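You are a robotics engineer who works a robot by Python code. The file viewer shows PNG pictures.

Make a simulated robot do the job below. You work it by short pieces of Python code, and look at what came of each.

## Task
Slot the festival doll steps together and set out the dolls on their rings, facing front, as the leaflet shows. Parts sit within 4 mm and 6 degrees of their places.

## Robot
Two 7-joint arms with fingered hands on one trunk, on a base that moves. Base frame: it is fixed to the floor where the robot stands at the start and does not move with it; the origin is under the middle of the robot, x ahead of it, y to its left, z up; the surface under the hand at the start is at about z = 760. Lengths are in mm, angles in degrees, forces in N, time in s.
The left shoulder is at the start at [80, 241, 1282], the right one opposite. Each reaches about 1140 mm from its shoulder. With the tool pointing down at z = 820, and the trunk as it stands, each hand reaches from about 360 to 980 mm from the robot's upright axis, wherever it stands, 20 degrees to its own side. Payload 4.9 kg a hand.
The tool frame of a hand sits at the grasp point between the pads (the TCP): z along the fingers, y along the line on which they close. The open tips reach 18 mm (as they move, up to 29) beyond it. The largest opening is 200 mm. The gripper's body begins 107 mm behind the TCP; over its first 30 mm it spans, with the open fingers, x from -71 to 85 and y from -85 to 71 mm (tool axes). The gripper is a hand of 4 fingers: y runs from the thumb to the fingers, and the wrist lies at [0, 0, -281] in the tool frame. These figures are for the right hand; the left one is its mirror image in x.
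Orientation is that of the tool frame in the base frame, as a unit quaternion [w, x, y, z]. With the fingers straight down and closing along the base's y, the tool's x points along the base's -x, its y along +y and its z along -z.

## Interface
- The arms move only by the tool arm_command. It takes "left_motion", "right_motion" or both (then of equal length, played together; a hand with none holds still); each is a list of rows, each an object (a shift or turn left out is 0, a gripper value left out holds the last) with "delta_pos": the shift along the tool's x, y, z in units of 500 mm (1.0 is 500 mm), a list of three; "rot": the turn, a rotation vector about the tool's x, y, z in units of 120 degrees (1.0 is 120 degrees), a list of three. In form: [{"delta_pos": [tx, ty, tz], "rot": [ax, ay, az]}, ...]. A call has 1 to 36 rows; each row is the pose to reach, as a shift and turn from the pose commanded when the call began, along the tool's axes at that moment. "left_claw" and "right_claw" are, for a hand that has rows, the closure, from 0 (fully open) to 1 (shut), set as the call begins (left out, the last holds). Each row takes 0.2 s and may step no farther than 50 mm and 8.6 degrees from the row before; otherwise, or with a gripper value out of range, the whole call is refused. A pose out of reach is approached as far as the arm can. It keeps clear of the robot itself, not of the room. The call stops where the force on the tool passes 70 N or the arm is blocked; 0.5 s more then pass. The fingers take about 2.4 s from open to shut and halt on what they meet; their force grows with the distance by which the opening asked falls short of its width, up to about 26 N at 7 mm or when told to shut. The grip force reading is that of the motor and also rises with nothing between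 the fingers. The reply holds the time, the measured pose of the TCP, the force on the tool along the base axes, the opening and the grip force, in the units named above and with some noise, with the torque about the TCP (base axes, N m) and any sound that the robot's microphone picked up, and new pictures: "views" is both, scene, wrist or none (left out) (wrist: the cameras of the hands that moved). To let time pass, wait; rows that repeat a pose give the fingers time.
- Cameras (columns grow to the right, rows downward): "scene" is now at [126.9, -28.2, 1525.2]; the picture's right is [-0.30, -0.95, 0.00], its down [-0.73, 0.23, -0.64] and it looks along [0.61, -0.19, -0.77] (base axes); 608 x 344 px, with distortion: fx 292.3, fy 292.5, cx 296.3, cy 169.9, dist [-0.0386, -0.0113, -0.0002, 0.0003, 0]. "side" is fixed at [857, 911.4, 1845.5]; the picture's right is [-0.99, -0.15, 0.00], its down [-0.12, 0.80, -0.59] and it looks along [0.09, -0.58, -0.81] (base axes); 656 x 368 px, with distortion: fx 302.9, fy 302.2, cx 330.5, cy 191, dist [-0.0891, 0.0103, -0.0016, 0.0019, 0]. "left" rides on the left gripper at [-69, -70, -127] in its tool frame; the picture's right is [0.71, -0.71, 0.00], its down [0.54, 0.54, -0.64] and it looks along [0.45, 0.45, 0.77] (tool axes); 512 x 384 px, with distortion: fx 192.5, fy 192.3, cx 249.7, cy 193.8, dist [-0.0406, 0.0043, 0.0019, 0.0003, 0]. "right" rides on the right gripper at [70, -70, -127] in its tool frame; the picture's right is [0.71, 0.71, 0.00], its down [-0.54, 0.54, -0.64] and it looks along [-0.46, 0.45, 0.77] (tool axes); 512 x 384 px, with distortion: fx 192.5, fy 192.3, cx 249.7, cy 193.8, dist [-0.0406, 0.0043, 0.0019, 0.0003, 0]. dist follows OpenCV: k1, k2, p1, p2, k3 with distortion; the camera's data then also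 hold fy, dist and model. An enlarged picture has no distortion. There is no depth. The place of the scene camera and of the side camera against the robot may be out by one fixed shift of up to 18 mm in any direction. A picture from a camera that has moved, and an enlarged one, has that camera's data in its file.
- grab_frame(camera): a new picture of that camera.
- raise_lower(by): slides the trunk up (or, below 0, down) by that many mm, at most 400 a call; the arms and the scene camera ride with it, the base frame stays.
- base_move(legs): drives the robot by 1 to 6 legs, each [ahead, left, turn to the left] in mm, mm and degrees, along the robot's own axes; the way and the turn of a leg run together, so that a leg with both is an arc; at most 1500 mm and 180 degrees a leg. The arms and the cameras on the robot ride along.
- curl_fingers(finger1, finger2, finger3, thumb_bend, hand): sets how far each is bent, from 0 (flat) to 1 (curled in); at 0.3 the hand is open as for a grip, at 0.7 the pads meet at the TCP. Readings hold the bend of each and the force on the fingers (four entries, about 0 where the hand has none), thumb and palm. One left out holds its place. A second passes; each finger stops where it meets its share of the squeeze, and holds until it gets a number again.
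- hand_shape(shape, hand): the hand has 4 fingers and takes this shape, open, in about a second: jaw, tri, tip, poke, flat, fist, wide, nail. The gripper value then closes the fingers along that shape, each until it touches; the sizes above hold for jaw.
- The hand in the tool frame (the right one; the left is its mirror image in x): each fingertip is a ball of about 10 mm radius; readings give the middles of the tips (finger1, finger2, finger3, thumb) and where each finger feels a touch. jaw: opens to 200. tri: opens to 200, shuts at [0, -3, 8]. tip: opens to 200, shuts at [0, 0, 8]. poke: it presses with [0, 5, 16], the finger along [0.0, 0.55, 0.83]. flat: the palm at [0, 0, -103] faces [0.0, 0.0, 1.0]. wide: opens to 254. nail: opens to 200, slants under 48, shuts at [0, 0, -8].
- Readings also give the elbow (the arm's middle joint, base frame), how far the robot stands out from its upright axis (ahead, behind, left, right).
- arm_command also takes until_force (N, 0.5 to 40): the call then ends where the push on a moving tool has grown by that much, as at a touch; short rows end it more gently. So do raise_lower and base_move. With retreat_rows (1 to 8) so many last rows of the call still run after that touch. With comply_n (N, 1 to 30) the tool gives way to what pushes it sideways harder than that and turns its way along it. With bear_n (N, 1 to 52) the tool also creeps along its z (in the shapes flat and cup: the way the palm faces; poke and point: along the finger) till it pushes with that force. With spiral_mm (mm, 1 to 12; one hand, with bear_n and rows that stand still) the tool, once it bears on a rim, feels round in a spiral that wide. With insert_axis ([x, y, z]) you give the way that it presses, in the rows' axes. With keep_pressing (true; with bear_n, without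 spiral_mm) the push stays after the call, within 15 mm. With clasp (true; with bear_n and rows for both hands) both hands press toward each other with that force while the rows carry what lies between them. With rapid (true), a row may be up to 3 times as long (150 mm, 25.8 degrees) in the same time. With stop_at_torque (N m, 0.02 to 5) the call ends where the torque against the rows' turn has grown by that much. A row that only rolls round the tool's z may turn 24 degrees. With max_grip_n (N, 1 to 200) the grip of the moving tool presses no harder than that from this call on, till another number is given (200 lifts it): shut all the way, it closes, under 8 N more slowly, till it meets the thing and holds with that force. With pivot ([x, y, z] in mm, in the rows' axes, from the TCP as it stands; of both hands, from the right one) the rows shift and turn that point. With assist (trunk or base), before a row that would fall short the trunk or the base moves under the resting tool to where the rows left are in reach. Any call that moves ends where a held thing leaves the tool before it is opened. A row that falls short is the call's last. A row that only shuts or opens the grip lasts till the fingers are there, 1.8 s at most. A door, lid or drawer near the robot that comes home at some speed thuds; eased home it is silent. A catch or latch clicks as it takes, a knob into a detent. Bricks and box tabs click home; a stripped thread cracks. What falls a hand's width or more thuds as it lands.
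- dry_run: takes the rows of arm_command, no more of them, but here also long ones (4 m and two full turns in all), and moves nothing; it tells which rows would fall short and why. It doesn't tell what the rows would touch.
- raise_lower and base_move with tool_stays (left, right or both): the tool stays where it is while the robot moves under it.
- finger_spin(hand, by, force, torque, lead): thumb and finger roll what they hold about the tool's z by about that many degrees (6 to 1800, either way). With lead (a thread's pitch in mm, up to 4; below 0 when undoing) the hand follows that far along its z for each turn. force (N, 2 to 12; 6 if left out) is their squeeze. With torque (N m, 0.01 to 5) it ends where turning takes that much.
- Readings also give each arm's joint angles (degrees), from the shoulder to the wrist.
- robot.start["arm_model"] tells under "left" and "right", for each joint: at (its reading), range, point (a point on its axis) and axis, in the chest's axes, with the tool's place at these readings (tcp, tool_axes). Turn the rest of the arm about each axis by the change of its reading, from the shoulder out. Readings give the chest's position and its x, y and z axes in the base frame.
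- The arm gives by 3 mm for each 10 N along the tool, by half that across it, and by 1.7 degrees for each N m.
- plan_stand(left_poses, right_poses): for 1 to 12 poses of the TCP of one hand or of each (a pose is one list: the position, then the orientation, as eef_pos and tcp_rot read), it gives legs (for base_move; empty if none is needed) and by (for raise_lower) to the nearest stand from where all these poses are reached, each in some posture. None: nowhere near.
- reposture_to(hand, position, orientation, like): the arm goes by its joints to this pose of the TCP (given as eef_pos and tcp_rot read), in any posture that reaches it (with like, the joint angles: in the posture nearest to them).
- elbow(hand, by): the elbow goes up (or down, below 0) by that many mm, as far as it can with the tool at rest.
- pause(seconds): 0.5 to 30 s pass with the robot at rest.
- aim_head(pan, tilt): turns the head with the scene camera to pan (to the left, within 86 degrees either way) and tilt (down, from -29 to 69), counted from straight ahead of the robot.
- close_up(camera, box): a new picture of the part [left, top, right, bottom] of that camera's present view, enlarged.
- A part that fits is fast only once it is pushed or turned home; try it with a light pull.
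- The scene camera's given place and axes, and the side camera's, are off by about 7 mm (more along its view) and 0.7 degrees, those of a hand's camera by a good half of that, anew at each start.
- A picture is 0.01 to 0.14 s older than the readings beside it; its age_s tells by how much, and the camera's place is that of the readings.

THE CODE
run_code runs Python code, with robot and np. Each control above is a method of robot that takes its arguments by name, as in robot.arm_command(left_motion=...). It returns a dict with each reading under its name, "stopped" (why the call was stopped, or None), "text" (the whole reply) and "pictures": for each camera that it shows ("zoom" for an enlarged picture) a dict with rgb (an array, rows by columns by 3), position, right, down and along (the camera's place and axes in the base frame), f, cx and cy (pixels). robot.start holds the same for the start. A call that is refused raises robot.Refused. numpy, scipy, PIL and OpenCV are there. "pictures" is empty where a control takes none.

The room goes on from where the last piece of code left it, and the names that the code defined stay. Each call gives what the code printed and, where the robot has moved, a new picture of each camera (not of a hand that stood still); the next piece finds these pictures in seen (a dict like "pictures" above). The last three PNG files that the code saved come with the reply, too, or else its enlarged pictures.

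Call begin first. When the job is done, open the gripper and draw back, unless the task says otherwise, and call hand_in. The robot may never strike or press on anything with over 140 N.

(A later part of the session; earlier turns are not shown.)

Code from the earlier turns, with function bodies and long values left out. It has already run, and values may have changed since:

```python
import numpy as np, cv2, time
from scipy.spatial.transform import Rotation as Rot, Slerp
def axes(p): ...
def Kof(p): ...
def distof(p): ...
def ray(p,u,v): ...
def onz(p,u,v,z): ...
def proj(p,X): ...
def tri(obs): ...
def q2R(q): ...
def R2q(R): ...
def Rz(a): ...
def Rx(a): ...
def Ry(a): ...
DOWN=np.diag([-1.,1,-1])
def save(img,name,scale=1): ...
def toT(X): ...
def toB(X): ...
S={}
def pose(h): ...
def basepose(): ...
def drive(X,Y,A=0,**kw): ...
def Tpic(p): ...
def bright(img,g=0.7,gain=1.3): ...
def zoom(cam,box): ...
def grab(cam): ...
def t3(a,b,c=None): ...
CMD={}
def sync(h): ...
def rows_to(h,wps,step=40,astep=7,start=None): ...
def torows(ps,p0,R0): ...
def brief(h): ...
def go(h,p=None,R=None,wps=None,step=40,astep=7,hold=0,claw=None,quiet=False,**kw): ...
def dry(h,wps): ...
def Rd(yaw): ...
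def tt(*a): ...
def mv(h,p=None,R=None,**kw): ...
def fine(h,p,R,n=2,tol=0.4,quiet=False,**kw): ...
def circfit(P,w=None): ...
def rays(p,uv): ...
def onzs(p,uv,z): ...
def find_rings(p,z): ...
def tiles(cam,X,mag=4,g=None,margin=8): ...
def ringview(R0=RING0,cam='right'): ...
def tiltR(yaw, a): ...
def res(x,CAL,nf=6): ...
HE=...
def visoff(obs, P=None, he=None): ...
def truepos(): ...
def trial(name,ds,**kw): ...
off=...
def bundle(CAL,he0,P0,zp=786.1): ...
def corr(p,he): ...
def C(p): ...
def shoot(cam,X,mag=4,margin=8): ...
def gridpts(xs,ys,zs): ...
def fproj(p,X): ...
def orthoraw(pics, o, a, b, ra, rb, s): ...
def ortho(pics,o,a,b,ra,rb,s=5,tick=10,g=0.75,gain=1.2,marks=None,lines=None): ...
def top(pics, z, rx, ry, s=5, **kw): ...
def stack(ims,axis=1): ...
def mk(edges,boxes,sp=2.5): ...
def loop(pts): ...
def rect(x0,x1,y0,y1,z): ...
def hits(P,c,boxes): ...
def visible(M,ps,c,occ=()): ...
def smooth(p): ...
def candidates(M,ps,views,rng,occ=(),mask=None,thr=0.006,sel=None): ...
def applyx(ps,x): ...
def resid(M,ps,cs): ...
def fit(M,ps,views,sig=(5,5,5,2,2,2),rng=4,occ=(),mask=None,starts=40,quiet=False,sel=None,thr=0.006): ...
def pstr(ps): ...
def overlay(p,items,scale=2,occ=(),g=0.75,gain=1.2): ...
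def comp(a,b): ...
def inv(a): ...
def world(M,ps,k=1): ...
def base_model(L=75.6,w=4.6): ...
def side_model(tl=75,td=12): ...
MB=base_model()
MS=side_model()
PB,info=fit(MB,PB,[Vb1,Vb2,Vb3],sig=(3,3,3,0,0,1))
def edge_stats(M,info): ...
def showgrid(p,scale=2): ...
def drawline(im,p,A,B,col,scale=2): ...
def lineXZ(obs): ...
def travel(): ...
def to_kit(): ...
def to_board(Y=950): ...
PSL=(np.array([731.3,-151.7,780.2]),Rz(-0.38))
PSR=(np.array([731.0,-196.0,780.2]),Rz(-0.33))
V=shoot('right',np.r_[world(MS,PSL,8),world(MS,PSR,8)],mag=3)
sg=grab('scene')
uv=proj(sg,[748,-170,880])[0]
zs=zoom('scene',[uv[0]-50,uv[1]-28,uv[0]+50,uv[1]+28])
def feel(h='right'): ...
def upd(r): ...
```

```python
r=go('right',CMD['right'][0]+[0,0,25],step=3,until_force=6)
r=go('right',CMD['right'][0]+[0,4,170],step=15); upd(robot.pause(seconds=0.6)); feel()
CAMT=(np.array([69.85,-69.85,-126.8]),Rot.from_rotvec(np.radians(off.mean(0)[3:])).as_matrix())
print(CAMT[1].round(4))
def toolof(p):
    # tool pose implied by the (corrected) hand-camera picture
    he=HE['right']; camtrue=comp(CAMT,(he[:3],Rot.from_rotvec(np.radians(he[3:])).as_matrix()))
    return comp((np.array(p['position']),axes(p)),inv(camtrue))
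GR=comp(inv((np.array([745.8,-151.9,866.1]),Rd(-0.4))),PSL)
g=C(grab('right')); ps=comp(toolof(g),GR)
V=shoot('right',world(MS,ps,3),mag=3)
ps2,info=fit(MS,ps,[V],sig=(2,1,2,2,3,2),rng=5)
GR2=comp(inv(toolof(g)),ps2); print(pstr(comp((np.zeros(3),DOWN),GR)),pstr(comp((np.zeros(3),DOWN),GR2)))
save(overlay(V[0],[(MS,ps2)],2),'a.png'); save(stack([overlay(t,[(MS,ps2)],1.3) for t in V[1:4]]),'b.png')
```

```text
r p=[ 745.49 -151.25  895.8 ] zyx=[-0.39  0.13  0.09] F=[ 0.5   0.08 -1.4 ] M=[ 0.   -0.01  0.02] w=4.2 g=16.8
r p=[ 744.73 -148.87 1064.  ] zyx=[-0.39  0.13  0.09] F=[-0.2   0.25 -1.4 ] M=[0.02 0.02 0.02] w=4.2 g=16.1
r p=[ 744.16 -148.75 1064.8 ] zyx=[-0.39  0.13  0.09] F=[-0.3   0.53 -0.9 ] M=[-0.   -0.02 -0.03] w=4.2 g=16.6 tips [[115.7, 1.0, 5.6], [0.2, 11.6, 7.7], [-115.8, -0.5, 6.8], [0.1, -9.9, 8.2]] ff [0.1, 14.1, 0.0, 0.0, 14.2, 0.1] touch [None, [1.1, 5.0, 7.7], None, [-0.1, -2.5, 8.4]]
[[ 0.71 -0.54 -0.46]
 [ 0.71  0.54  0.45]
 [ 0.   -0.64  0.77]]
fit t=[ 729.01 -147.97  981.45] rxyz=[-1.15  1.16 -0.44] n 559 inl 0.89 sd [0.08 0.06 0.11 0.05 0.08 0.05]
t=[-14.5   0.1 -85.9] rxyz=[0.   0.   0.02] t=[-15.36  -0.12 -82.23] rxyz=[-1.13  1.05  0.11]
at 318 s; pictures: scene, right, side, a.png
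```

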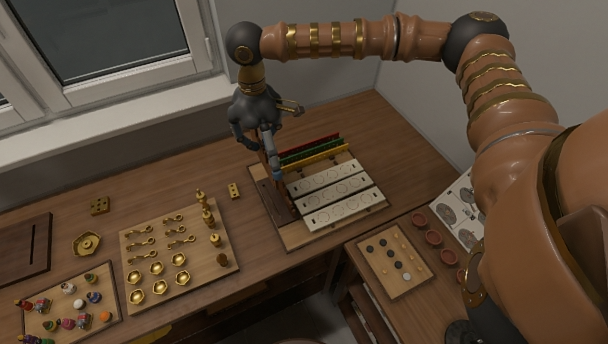

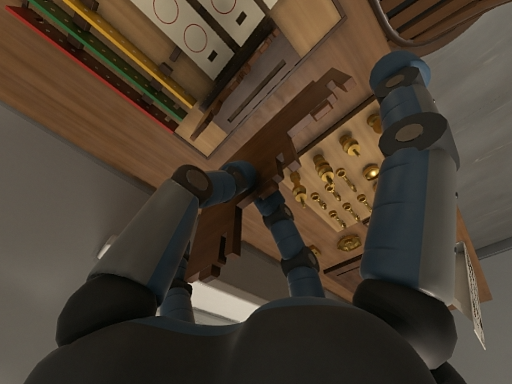

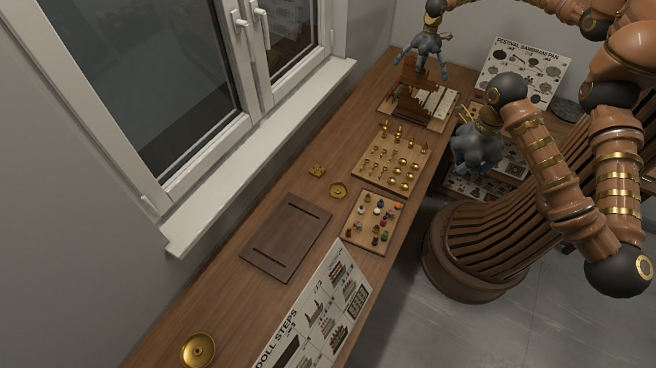

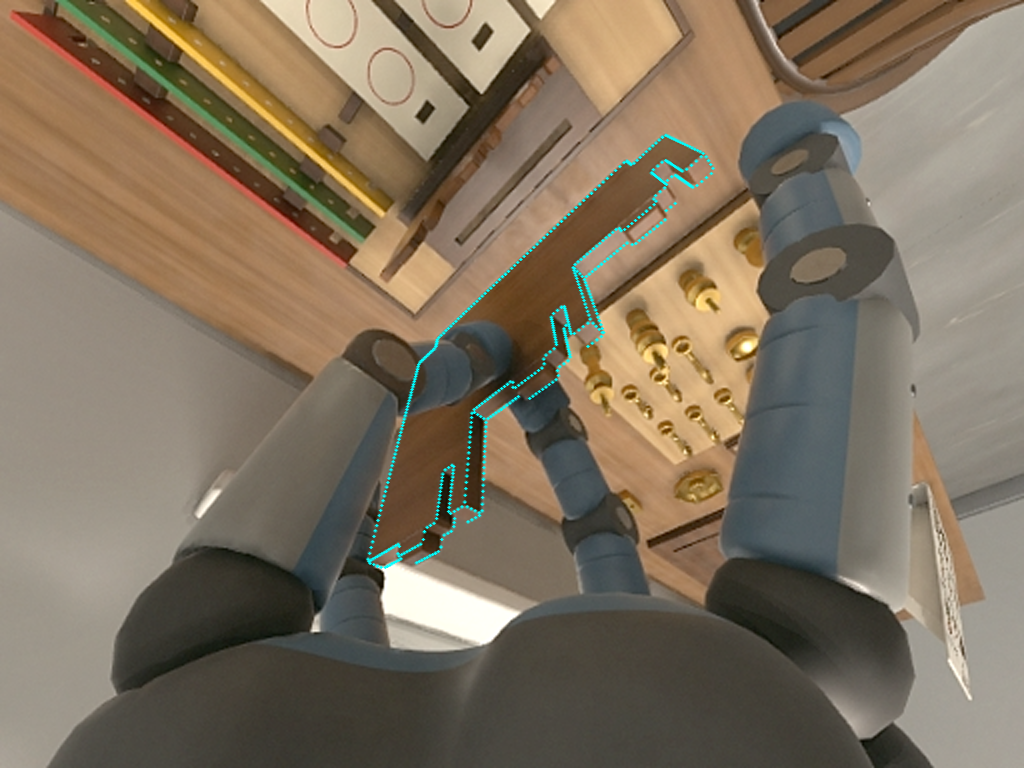

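```python
ps3,info=fit(MS,ps,[V],sig=(2,1,3,2,3,2),rng=5,sel=MS['P'][:,2]>1)
print(pstr(comp((np.zeros(3),DOWN),comp(inv(toolof(g)),ps3))))
t_,R_=ps3
save(ortho(V,t_+R_@[0,-4,0],R_[:,0],R_[:,2],(-100,100),(150,-25),5.5),'a.png')
save(stack([overlay(t,[(MS,ps3)],1.3) for t in V[1:3]]),'b.png')
sg=grab('scene'); uv=proj(sg,t_+[0,0,30])[0]
zs=zoom('scene',[uv[0]-55,uv[1]-31,uv[0]+55,uv[1]+31]); save(bright(zs['rgb']),'c.png',2)
```

```text
fit t=[ 729.08 -148.07  981.45] rxyz=[-1.18  1.12 -0.41] n 470 inl 0.88 sd [0.1  0.15 0.12 0.12 0.1  0.06]
t=[-15.29  -0.22 -82.23] rxyz=[-1.17  1.01  0.14]
at 318 s; pictures: a.png, b.png, c.png
```

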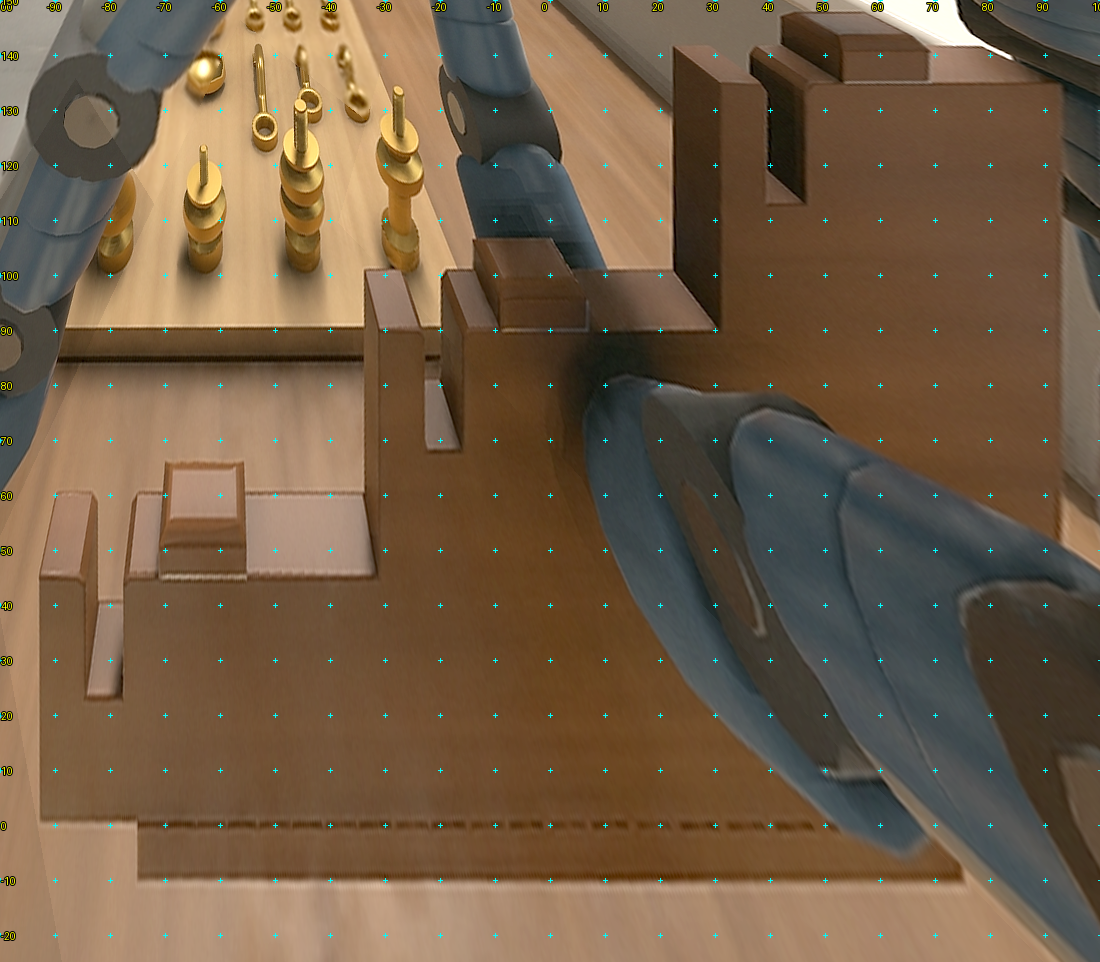

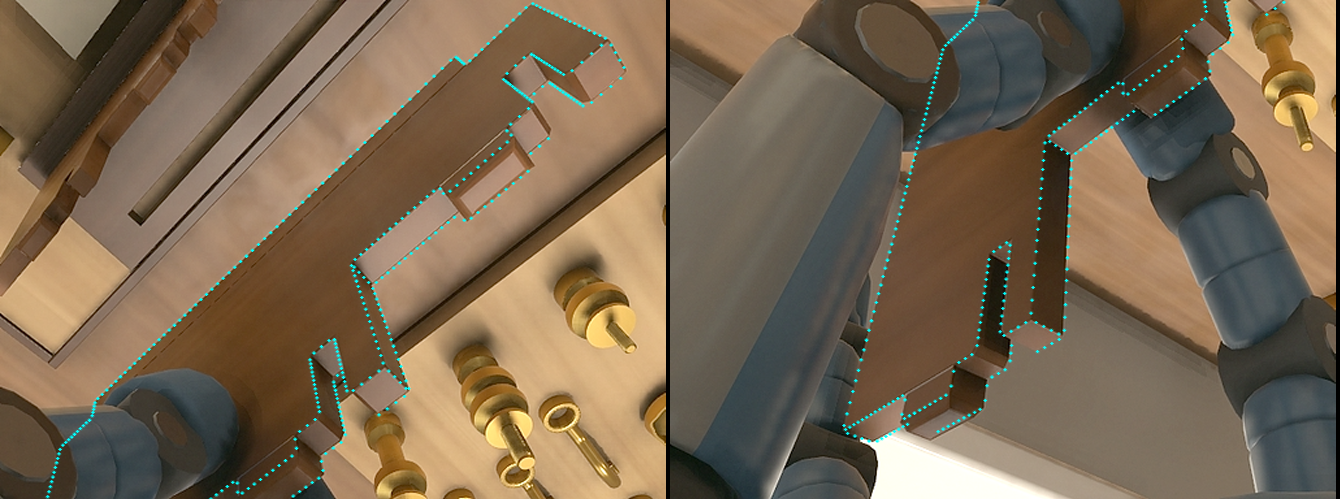

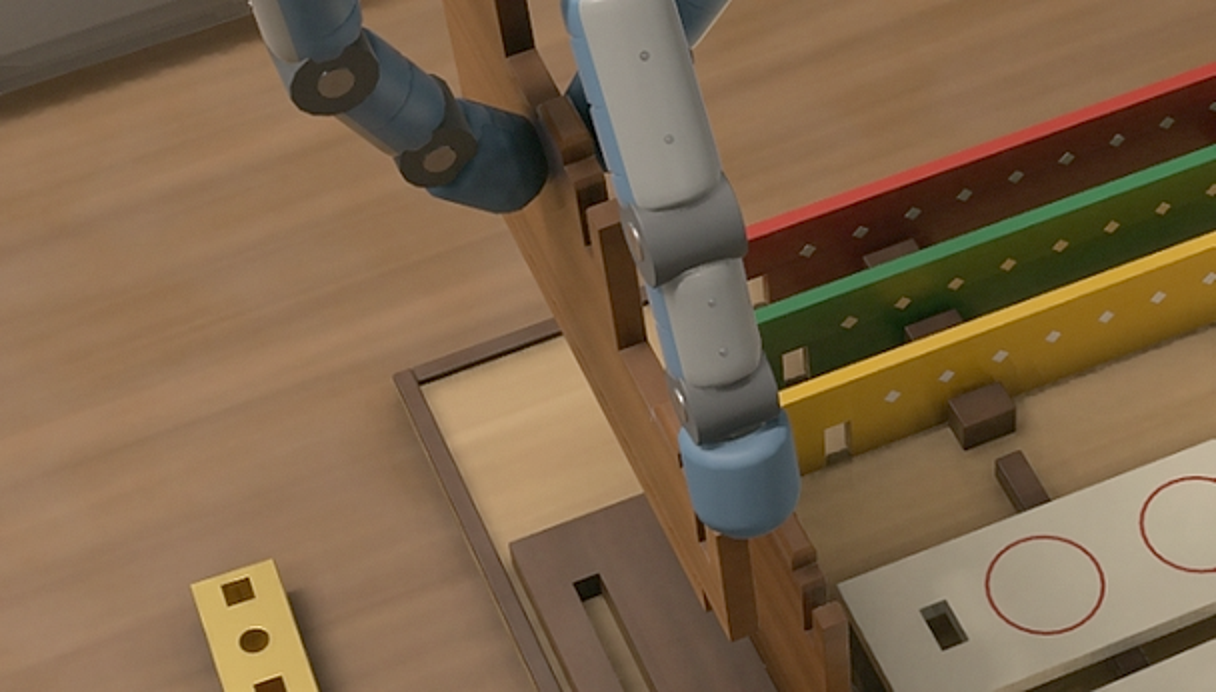

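```python
GR=comp(inv(toolof(g)),ps3)
travel(); to_board(); feel()
def tool_for(part_ps,GR): return comp(part_ps,inv(GR))
def up(ps,d): return (ps[0]+np.array([0,0,d],float),ps[1])
TSL=comp(PB,(np.array([0,120.,0]),np.eye(3))); TSR=comp(PB,(np.array([0,-120.,0]),np.eye(3)))
pt,Rt=tool_for(up(TSL,60),GR); print(pt)
sync('right'); go('right',wps=[([880,640,1080],Rt),([915,700,pt[2]+20],Rt),(pt,Rt)],step=25,hold=1)
print(toT(S['right_elbow']),toT(S['chest position']))
def look(M,GR,T,TP,mag=3,sigp=(1,1,1,1,2,1),sigt=(2,2,1,0,0,0.5),extra=(),rng=3,selT=None,selM=None):
    g=C(grab('right')); tl=toolof(g); ps=comp(tl,GR)
    V=shoot('right',np.r_[world(M,ps,3),world(T,TP,3)],mag=mag)
    ps,i1=fit(M,ps,[V],sig=sigp,rng=rng,occ=extra,sel=selM)
    tp,i2=fit(T,TP,[V],sig=sigt,rng=rng,occ=[(M,ps)]+list(extra),sel=selT)
    return V,ps,tp,comp(inv(tl),ps),tl
V,ps,tp,GR,tl=look(MS,GR,MB,PB)
print('rel',pstr(comp(inv(tp),ps)))
save(overlay(V[0],[(MS,ps),(MB,tp)],2),'a.png')
```

```text
r p=[ 722.24 -283.26 1131.6 ] zyx=[-0.39 -0.02 -0.11] F=[-0.19 -1.24 -1.6 ] M=[ 0.   -0.03 -0.01] w=4.3 g=15.8
base [131.17 445.11  -0.5 ] None
base [146.08 947.4   -0.6 ] None
r p=[ 768.88  628.58 1133.3 ] zyx=[-0.51 -0.02 -0.11] F=[ 0.38  0.14 -1.2 ] M=[-0.04  0.01  0.02] w=4.3 g=15.8 tips [[115.7, 1.0, 5.6], [0.2, 11.6, 7.7], [-115.8, -0.5, 6.8], [0.1, -10.7, 8.4]] ff [0.1, 14.5, 0.0, 0.1, 14.5, 0.1] touch [None, [0.1, 5.0, 7.2], None, [0.0, -2.4, 8.1]]
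[928.94 853.49 920.79]
r p=[930.74 854.89 920.1 ] zyx=[-0.97 -1.13  0.89] F=[ 0.16 -0.15  0.  ] M=[ 0.02  0.02 -0.05] w=4.3 g=16.1
[ 628.54  565.37 1295.3 ] [ 153.56  950.54 1425.6 ]
fit t=[916.2  858.53 836.33] rxyz=[ 1.22  0.16 -0.99] n 558 inl 0.89 sd [0.09 0.07 0.13 0.06 0.09 0.05]
fit t=[913.74 735.91 779.35] rxyz=[ 0.   0.  -1.1] n 297 inl 0.97 sd [0.07 0.06 0.13 0.   0.   0.03]
rel t=[  0.11 122.65  56.98] rxyz=[1.22 0.18 0.11]
at 333 s; pictures: scene, right, left, side, a.png
```

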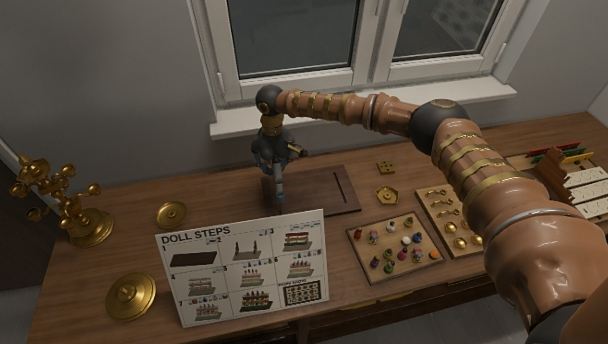

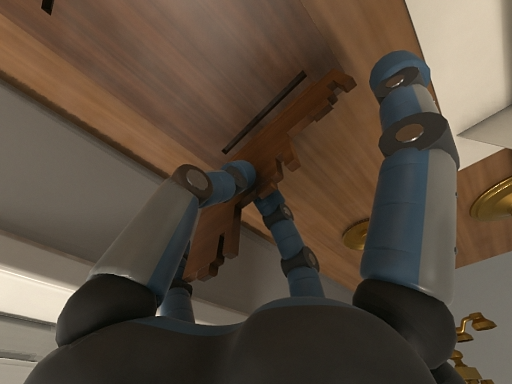

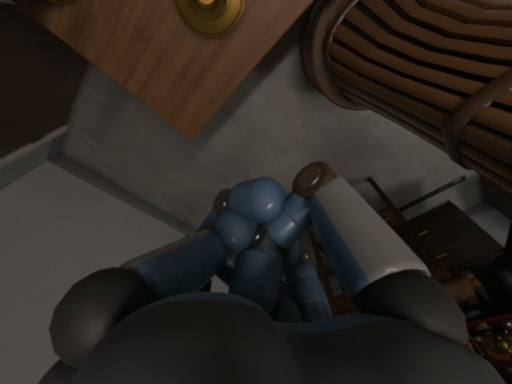

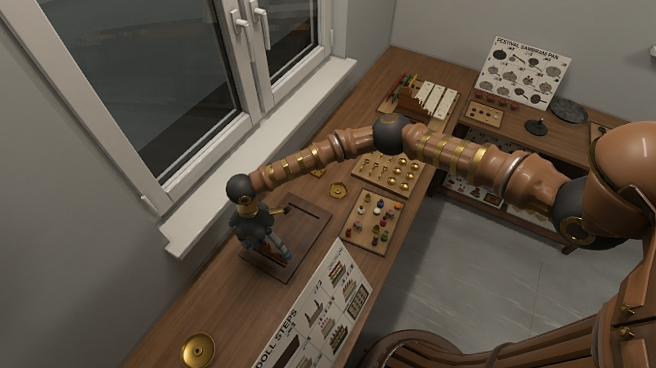

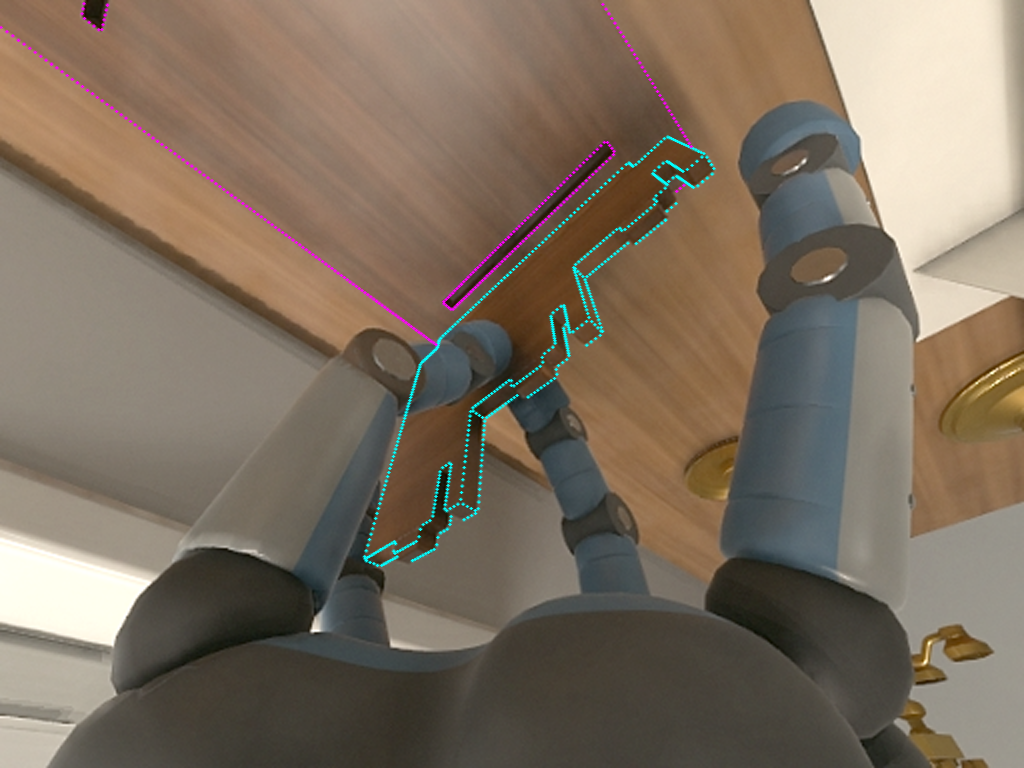

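```python
lib7=r'''
def correct(ps,tp,D,**kw):
    Tc=comp(comp(tp,D),inv(ps)); p,R=comp(Tc,CMD['right'])
    kw.setdefault('step',6); kw.setdefault('hold',1); kw.setdefault('quiet',True)
    return go('right',p,R,**kw)
def relerr(ps,tp,D):
    e=comp(inv(comp(tp,D)),ps); return e[0],np.degrees(Rot.from_matrix(e[1]).as_rotvec())
def pause(s=0.6): return upd(robot.pause(seconds=s))
'''
exec(lib7)
D=(np.array([0,120,30.]),np.eye(3)); correct(ps,tp,D)
V,ps,tp,GR,tl=look(MS,GR,MB,PB); print('err',*relerr(ps,tp,D))
D=(np.array([0,120,16.]),np.eye(3))
for i in range(3):
    correct(ps,tp,D,step=3)
    V,ps,tp,GR,tl=look(MS,GR,MB,PB); e,a=relerr(ps,tp,D); print('err',e,a)
    if np.abs(e[:2]).max()<0.4 and np.abs(a).max()<0.3: break
feel()
save(stack([overlay(t,[(MS,ps),(MB,tp)],1.25) for t in V[1:4]]),'a.png')
```

```text
fit t=[915.3  853.52 811.25] rxyz=[-0.01  0.41 -0.89] n 558 inl 0.88 sd [0.09 0.07 0.13 0.05 0.09 0.05]
fit t=[913.07 735.64 780.21] rxyz=[ 0.    0.   -0.99] n 269 inl 0.93 sd [0.06 0.06 0.09 0.   0.   0.03]
err [ 0.19 -2.1   1.04] [-0.02  0.41  0.11]
fit t=[915.17 854.9  795.51] rxyz=[-0.08 -0.22 -1.07] n 558 inl 0.90 sd [0.08 0.07 0.13 0.05 0.09 0.05]
fit t=[913.17 735.66 779.59] rxyz=[ 0.    0.   -0.91] n 261 inl 0.92 sd [0.06 0.06 0.09 0.   0.   0.03]
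err [ 0.1  -0.74 -0.09] [-0.07 -0.22 -0.16]
fit t=[915.6  855.94 794.41] rxyz=[-0.02 -0.24 -1.13] n 558 inl 0.87 sd [0.09 0.07 0.13 0.06 0.09 0.05]
fit t=[913.39 735.26 777.97] rxyz=[ 0.    0.   -1.01] n 257 inl 0.91 sd [0.08 0.09 0.12 0.   0.   0.04]
err [0.09 0.69 0.44] [-0.01 -0.24 -0.12]
fit t=[914.39 854.8  796.  ] rxyz=[-0.11  0.28 -1.14] n 558 inl 0.90 sd [0.09 0.07 0.13 0.06 0.09 0.05]
fit t=[913.63 734.83 780.78] rxyz=[ 0.    0.   -0.91] n 261 inl 0.93 sd [0.06 0.06 0.09 0.   0.   0.03]
err [-1.13 -0.03 -0.78] [-0.11  0.28 -0.23]
r p=[928.4  853.72 878.5 ] zyx=[-1.21 -1.21 -0.27] F=[ 0.11  0.57 -1.2 ] M=[0.   0.   0.03] w=4.3 g=16.6 tips [[115.7, 1.0, 5.6], [0.1, 11.4, 7.4], [-115.8, -0.5, 6.8], [0.1, -10.7, 8.4]] ff [0.0, 14.4, 0.0, 0.1, 14.5, 0.0] touch [None, [0.0, 5.8, 7.5], None, [0.2, -2.5, 8.6]]
at 338 s; pictures: scene, right, side, a.png
```

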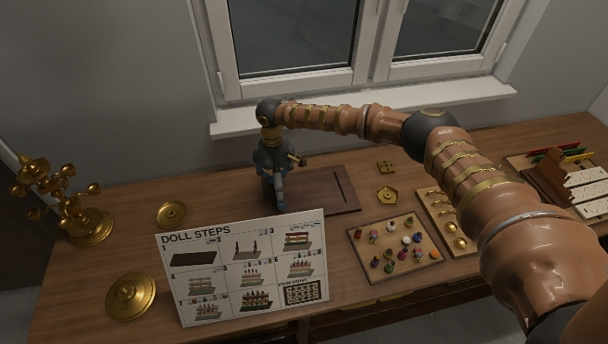

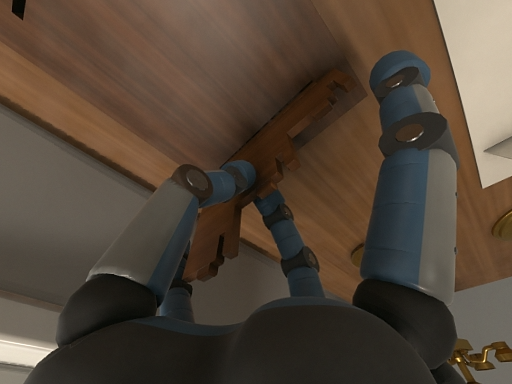

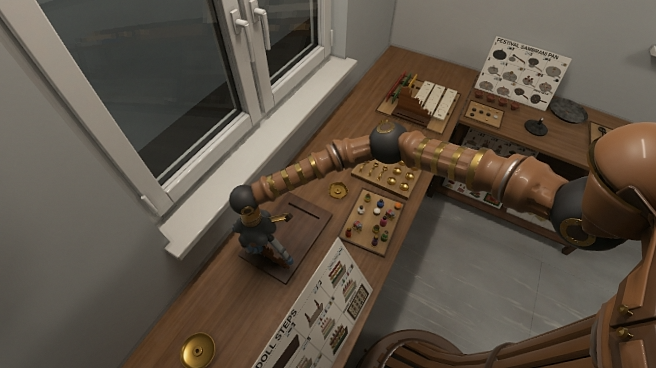

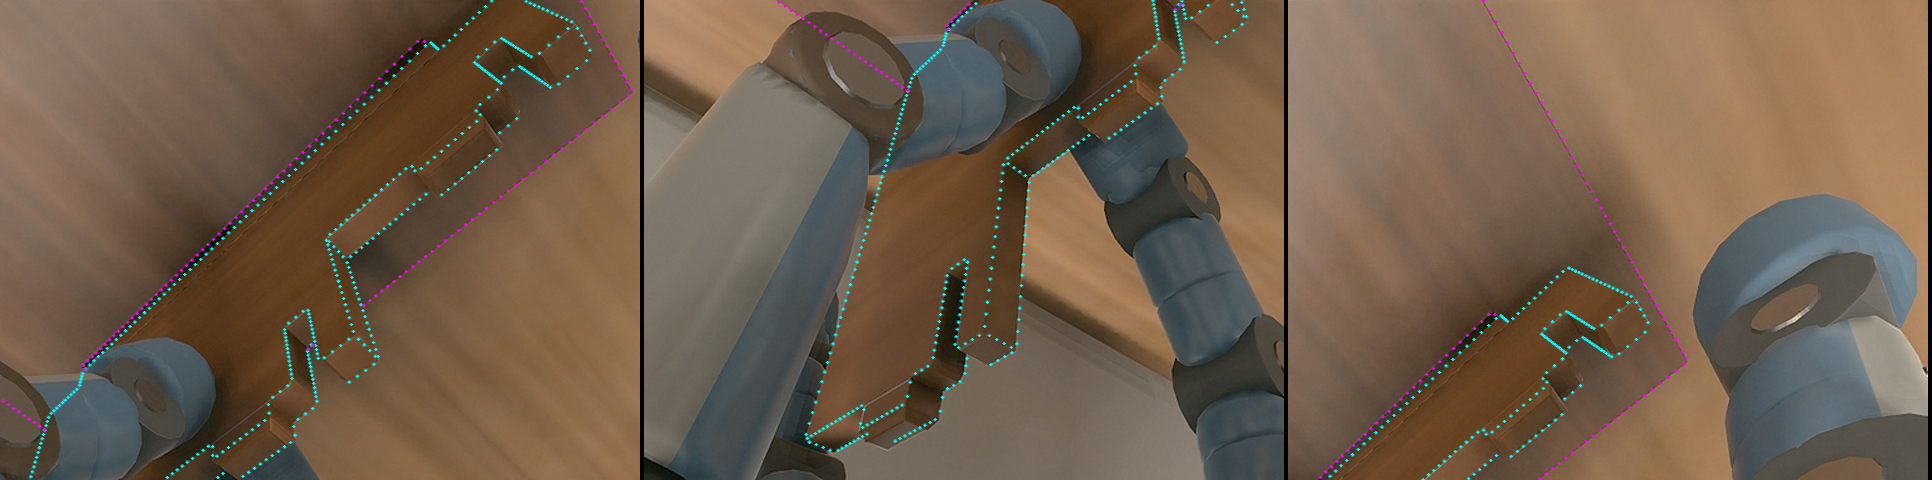

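```python
p,R=CMD['right']
r=go('right',wps=[(p+[1.0,0,-1],R),(p+[1.0,0,-17],R)],step=0.8,until_force=4)
pause(); feel()
V,ps,tp,GR,tl=look(MS,GR,MB,PB,selM=MS['P'][:,2]>1); D0=(np.array([0,120,0.]),np.eye(3)); print('err',*relerr(ps,tp,D0))
```

```text
STOPPED: stopped in row 22 (right hand): the force on the tool changed by as much as was asked; the commanded pose now lies on the row's line, as far along as the tool got
r p=[929.53 854.13 861.7 ] zyx=[-1.21 -1.21 -0.27] F=[-0.56 -0.21 -0.5 ] M=[-0.    0.01  0.  ] w=4.5 g=16.2
r p=[929.53 854.13 861.6 ] zyx=[-1.21 -1.21 -0.27] F=[ 0.29 -0.21  0.2 ] M=[ 0.01 -0.03  0.02] w=4.5 g=15.9 tips [[115.7, 1.0, 5.6], [0.1, 11.4, 7.4], [-115.8, -0.5, 6.8], [0.1, -10.7, 8.4]] ff [0.0, 14.9, 0.1, 0.1, 15.0, 0.1] touch [None, [-0.1, 4.5, 7.2], None, [0.3, -3.3, 8.1]]
fit t=[915.99 855.74 779.41] rxyz=[-0.11  0.1  -0.83] n 469 inl 0.90 sd [0.1  0.17 0.14 0.14 0.11 0.07]
fit t=[913.47 736.02 779.59] rxyz=[ 0.    0.   -0.93] n 244 inl 0.86 sd [0.07 0.08 0.1  0.   0.   0.04]
err [ 0.58 -0.25 -0.18] [-0.11  0.1   0.09]
at 344 s; pictures: scene, right, side, 656_zoom.png, 657_zoom.png, 658_zoom.png
```

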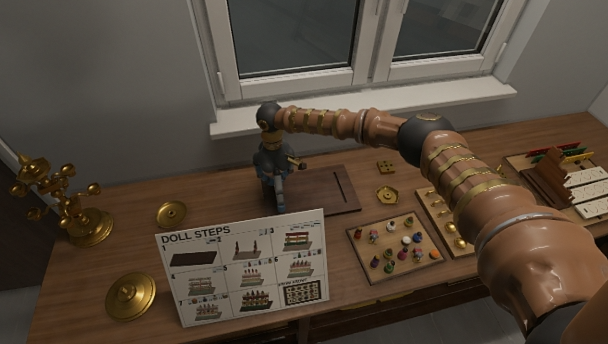

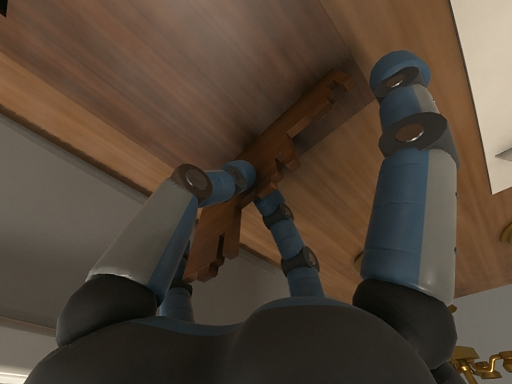

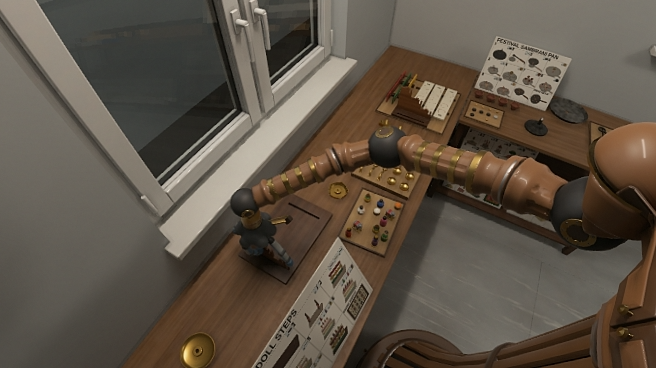

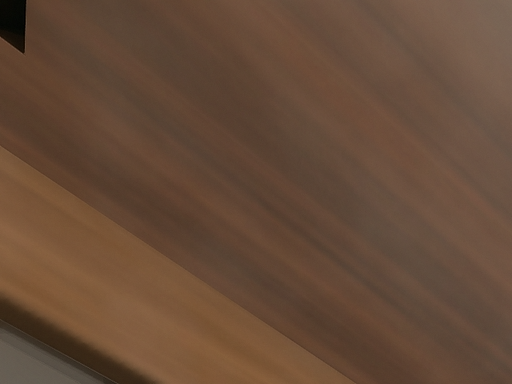

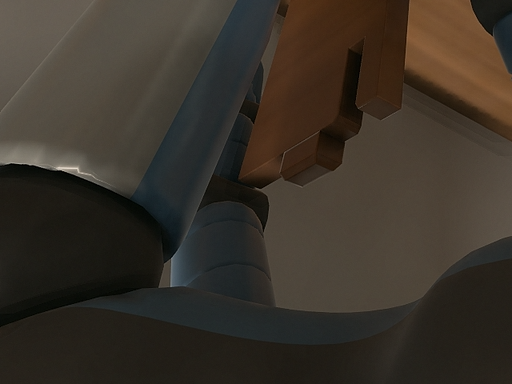

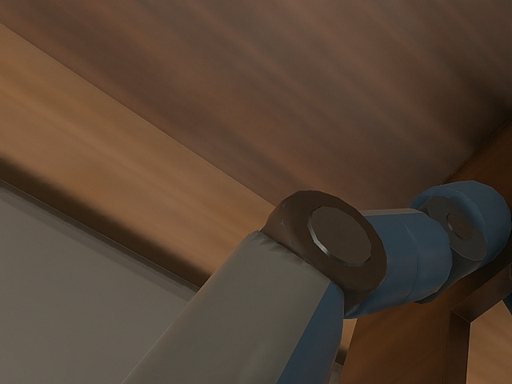

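```python
def tail(r):
    L=r['text'].split('\n'); i=[k for k,l in enumerate(L) if l.startswith('head pan')]
    extra=L[i[0]+1:] if i else L[-2:]
    snd=[l for l in L if 'sound' in l.lower() or 'heard' in l.lower() or 'click' in l.lower() or 'thud' in l.lower()]
    if extra or snd: print('>>',extra,snd)
r=go('right',CMD['right'][0]+[0,0,-5],step=0.5,until_force=10); tail(r); pause(); feel()
V,ps,tp,GR,tl=look(MS,GR,MB,PB,selM=MS['P'][:,2]>1); print('err',*relerr(ps,tp,D0))
save(V[0]['rgb'],'a.png')
```

```text
r p=[930.54 854.28 861.  ] zyx=[-1.21 -1.3  -0.13] F=[-1.09  0.35  7.9 ] M=[ 0.02  0.03 -0.03] w=4.8 g=16.4
r p=[930.57 854.19 861.  ] zyx=[-1.21 -1.3  -0.13] F=[ 0.09 -0.82  8.2 ] M=[ 0.06  0.   -0.03] w=4.8 g=15.7 tips [[115.7, 1.0, 5.6], [0.2, 11.4, 7.3], [-115.8, -0.5, 6.8], [0.4, -9.7, 7.2]] ff [0.0, 17.5, 0.0, 0.1, 17.4, 0.1] touch [None, [0.4, 4.5, 7.3], None, [-0.3, -3.1, 7.5]]
fit t=[914.72 856.07 779.5 ] rxyz=[ 0.05  0.13 -0.94] n 469 inl 0.88 sd [0.1  0.16 0.14 0.13 0.11 0.06]
fit t=[911.93 736.4  779.7 ] rxyz=[ 0.    0.   -1.04] n 243 inl 0.87 sd [0.07 0.09 0.1  0.   0.   0.04]
err [ 0.62 -0.3  -0.21] [0.05 0.13 0.1 ]
at 347 s; pictures: scene, side, a.png
```

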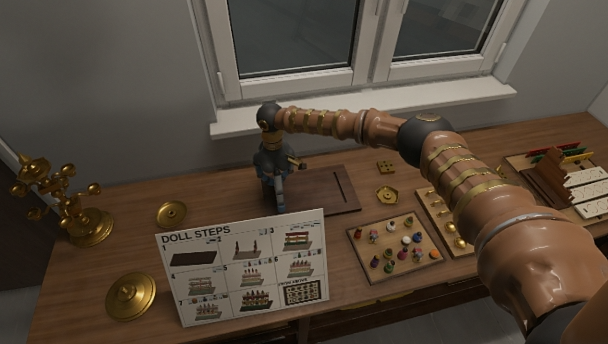

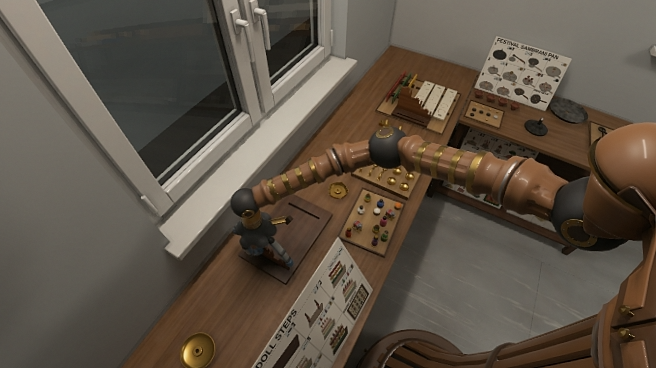

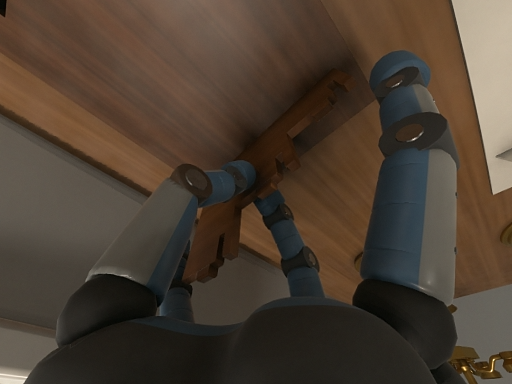

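```python
go('right',CMD['right'][0]+[0,0,3.5],step=1,quiet=True)
r=go('right',claw=0.85,hold=4); pause(); feel()
p,R=CMD['right']
r=go('right',wps=[(p+[-3,0,42],R),(p+[-28,0,50],R)],step=6,until_force=4); tail(r)
p,R=CMD['right']
r=go('right',wps=[(p+[0,0,60],R)],step=15)
r=go('right',wps=[([895,700,1000],Rd(-20))],step=30,hold=1)
V=shoot('right',np.r_[world(MS,TSL,3),world(MB,PB,4)],mag=3)
tp,_=fit(MB,PB,[V],sig=(2,2,1,0,0,0.5),occ=[(MS,TSL)]); ps,_=fit(MS,comp(tp,D0),[V],sig=(1,1,1,2,0.5,0.5),sel=MS['P'][:,2]>1)
print('err',*relerr(ps,tp,D0)); save(overlay(V[0],[(MS,ps),(MB,tp)],2),'a.png')
```

```text
r p=[929.78 854.01 861.7 ] zyx=[-1.21 -1.21 -0.27] F=[0.  0.  0.3] M=[-0.06  0.01 -0.02] w=30.9 g=0.0
r p=[929.78 854.01 861.7 ] zyx=[-1.21 -1.21 -0.27] F=[0.43 0.58 0.1 ] M=[ 0.   -0.01  0.02] w=30.9 g=0.0 tips [[140.5, 0.1, -8.6], [0.5, 24.7, 7.9], [-144.5, 0.0, -10.7], [0.8, -25.0, 7.6]] ff [0.1, 0.0, 0.0, 0.0, 0.0, 0.0] touch None
r p=[902.06 854.45 911.7 ] zyx=[-1.21 -1.32 -0.25] F=[-0.94 -0.34 -0.4 ] M=[-0.01 -0.   -0.01] w=30.9 g=0.1
r p=[900.5  853.78 972.2 ] zyx=[-1.21 -1.3  -0.13] F=[-0.64  0.3  -1.1 ] M=[0.01 0.   0.  ] w=30.9 g=0.2
r p=[894.97 700.55 997.9 ] zyx=[-19.62   0.23   0.34] F=[-0.58 -0.74  1.1 ] M=[-0.04 -0.01  0.04] w=30.9 g=0.1
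fit t=[914.41 735.89 780.06] rxyz=[ 0.    0.   -1.01] n 514 inl 0.80 sd [0.04 0.04 0.12 0.   0.   0.02]
fit t=[916.34 855.56 780.  ] rxyz=[-0.11  0.24 -0.88] n 503 inl 0.78 sd [0.13 0.18 0.29 0.19 0.14 0.06]
err [-0.17 -0.31 -0.06] [-0.11  0.23  0.12]
at 358 s; pictures: scene, right, side, a.png
```

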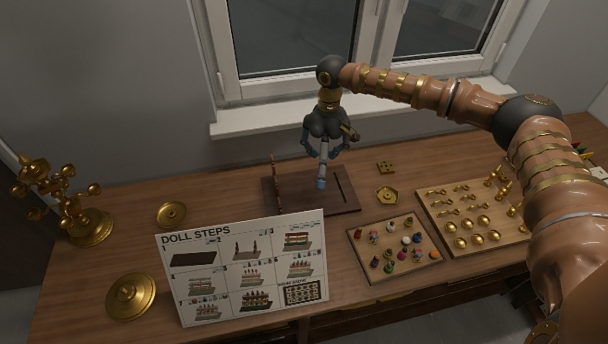

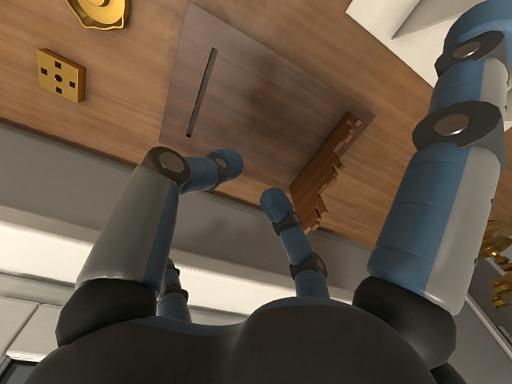

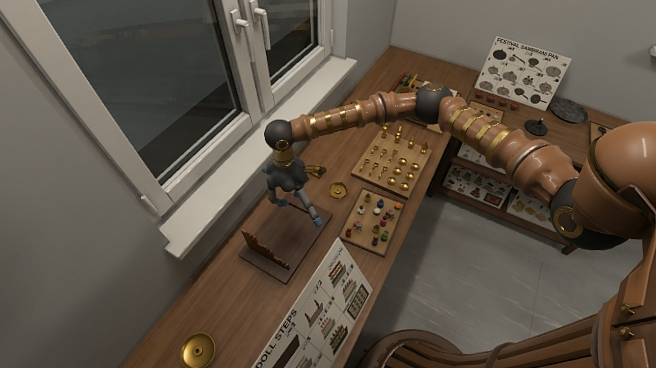

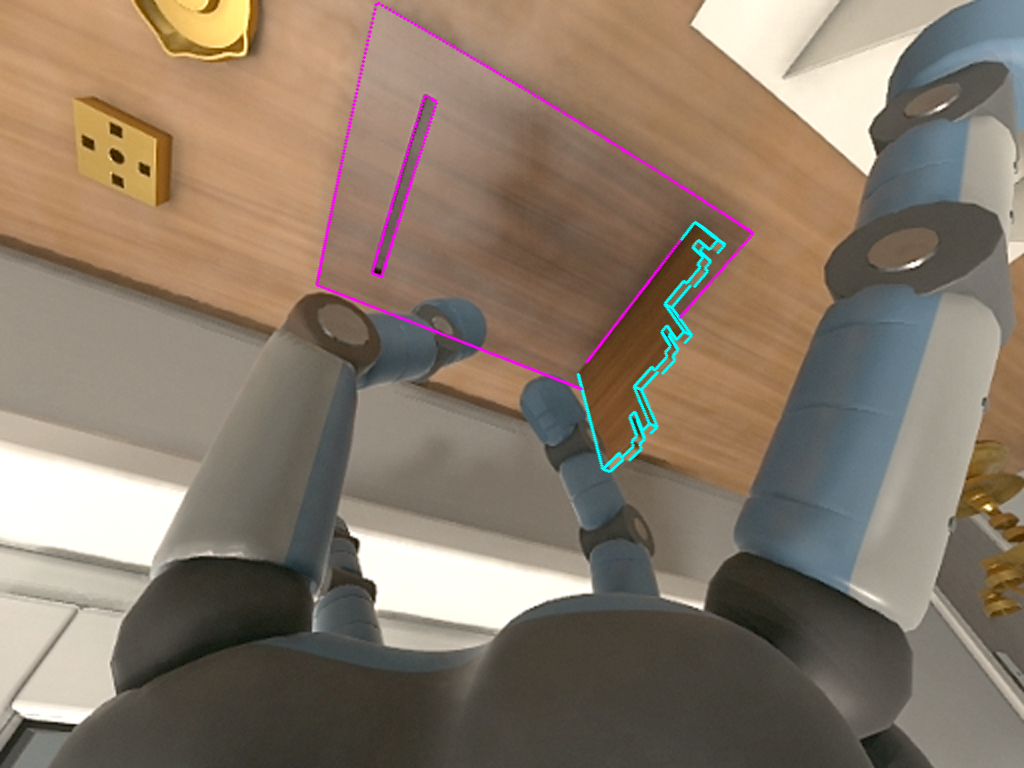

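```python
travel(); to_kit()
go('right',claw=0.88,hold=3,quiet=True)
fine('right',[745,-196,1000],Rd(-0.33),n=1,step=25)
V=shoot('right',world(MS,PSR,3),mag=3); ps,_=fit(MS,PSR,[V],sig=(1,1,0.5,1,0.2,0.5),sel=MS['P'][:,2]>1)
assert np.linalg.norm(ps[0]-PSR[0])<2.5
fine('right',[745,-196,945],Rd(-0.33),n=1,step=15)
r=go('right',[745,-196,895],step=5,until_force=3)
if not r['stopped']:
    r=mv('right',[746,-196,865],Rd(-0.33),step=2,until_force=3)
pause(); feel()
```

```text
r p=[ 765.53  628.43 1130.4 ] zyx=[-0.39 -0.25 -0.07] F=[-0.04 -0.76 -0.6 ] M=[ 0.    0.02 -0.03] w=30.9 g=0.2
base [108.84 388.35  -1.1 ] None
base [98.21 38.62 -0.6 ] None
r p=[ 746.07 -194.35  999.2 ] zyx=[0.19 0.36 0.05] F=[-0.43 -0.58  1.3 ] M=[-0.01  0.02  0.01] w=24.1 g=0.0
fit t=[ 730.27 -196.02  780.42] rxyz=[ 0.05  0.11 -0.4 ] n 483 inl 0.65 sd [0.15 0.12 0.37 0.11 0.13 0.06]
r p=[ 745.77 -196.16  945.5 ] zyx=[-0.39  0.19 -0.26] F=[-0.36 -0.77  0.3 ] M=[-0.01  0.02  0.04] w=24.1 g=0.1
r p=[ 745.98 -195.87  894.9 ] zyx=[-0.28  0.19 -0.27] F=[-0.38 -0.14  0.2 ] M=[-0.02  0.02  0.  ] w=24.1 g=0.0
r p=[ 745.97 -197.9   866.3 ] zyx=[-0.39  0.   -0.  ] F=[ 0.43 -0.59 -0.4 ] M=[ 0.   -0.01 -0.01] w=24.1 g=0.1
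r p=[ 744.43 -196.86  865.6 ] zyx=[-0.39  0.   -0.  ] F=[ 0.48 -0.15  0.6 ] M=[-0.   -0.02 -0.02] w=24.1 g=0.1 tips [[145.7, -0.2, -12.8], [0.1, 21.9, 8.4], [-145.9, -0.5, -13.6], [-0.2, -22.4, 8.2]] ff [0.1, 0.1, 0.0, 0.0, 0.0, 0.0] touch None
at 382 s; pictures: scene, right, left, side, 693_zoom.png, 694_zoom.png
```

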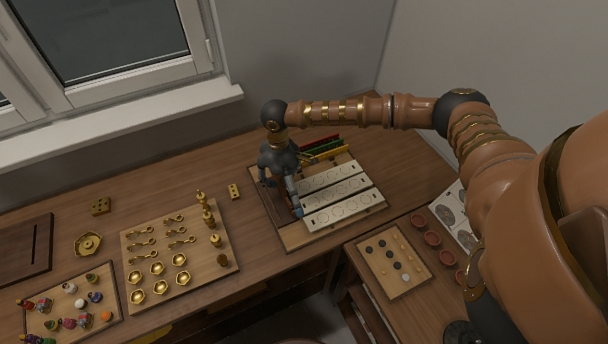

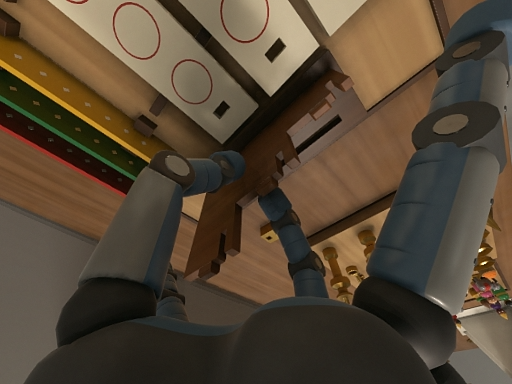

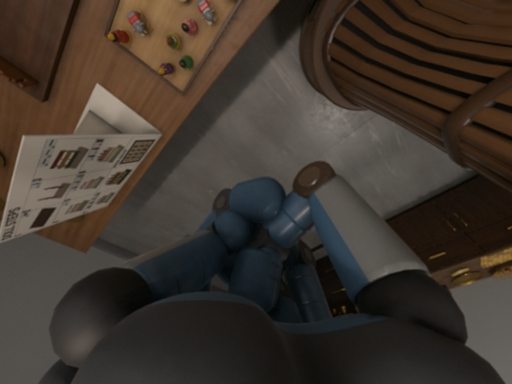

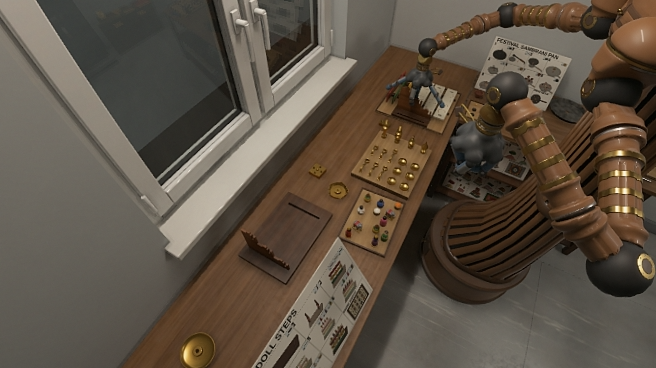

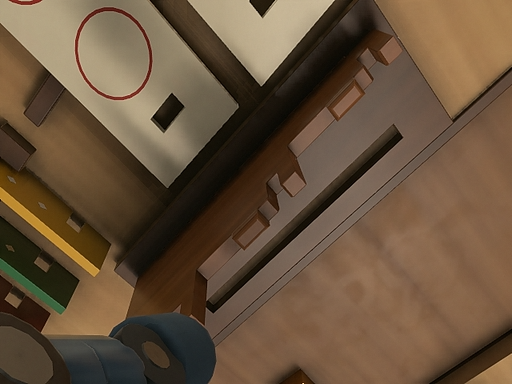

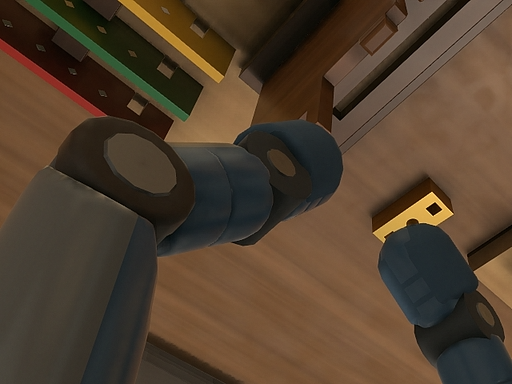

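```python
go('right',CMD['right'][0]+[0.5,1.0,0],step=1,quiet=True)
r=go('right',claw=1.0,hold=3,max_grip_n=16); pause(); feel()
r=go('right',CMD['right'][0]+[0,0,30],step=2,until_force=6)
assert not r['stopped']
r=go('right',CMD['right'][0]+[0,0,170],step=15); pause(); feel()
def inhand(M,GR,sig=(2,1,3,2,3,2),rng=5,sel=None,mag=3):
    g=C(grab('right')); tl=toolof(g); ps=comp(tl,GR); V=shoot('right',world(M,ps,3),mag=mag)
    ps,info=fit(M,ps,[V],sig=sig,rng=rng,sel=sel); G=comp(inv(tl),ps); print('in hand',pstr(comp((np.zeros(3),DOWN),G)))
    return V,ps,G
V,ps,GR=inhand(MS,GR); save(overlay(V[0],[(MS,ps)],2),'a.png')
```

```text
r p=[ 744.87 -196.91  865.9 ] zyx=[-0.39  0.   -0.  ] F=[ 0.83 -0.23 -0.6 ] M=[-0.02  0.02 -0.02] w=3.9 g=16.1
r p=[ 744.87 -196.91  865.9 ] zyx=[-0.39  0.   -0.  ] F=[-0.97 -0.25  0.1 ] M=[ 0.01 -0.02  0.01] w=3.9 g=15.9 tips [[114.9, -1.0, 6.4], [0.5, 11.4, 8.1], [-115.8, -0.5, 6.2], [0.1, -11.2, 7.8]] ff [0.1, 13.9, 0.1, 0.0, 13.9, 0.1] touch [None, [-0.3, 3.6, 7.6], None, [0.7, -3.6, 8.3]]
r p=[ 745.96 -196.41  896.8 ] zyx=[-0.39 -0.11  0.02] F=[ 0.03  0.22 -0.5 ] M=[-0.02 -0.02  0.  ] w=3.9 g=16.4
r p=[ 744.32 -196.58 1065.4 ] zyx=[-0.39 -0.11  0.02] F=[-0.28  1.07 -1.4 ] M=[ 0.02 -0.02 -0.02] w=3.9 g=15.9
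r p=[ 744.39 -196.77 1065.2 ] zyx=[-0.39  0.   -0.  ] F=[ 0.02  0.54 -1.4 ] M=[ 0.01  0.   -0.03] w=3.9 g=16.2 tips [[114.9, -1.0, 6.4], [0.5, 11.4, 8.1], [-115.8, -0.5, 6.2], [0.1, -11.2, 7.8]] ff [0.1, 13.9, 0.1, 0.1, 13.9, 0.1] touch [None, [-0.2, 3.7, 8.5], None, [-0.2, -4.0, 7.5]]
fit t=[ 727.85 -196.55  980.56] rxyz=[-0.36  0.86 -0.51] n 559 inl 0.86 sd [0.09 0.07 0.12 0.05 0.08 0.05]
in hand t=[-15.33  -0.67 -83.6 ] rxyz=[-0.58  0.85 -0.16]
at 392 s; pictures: scene, right, side, a.png
```

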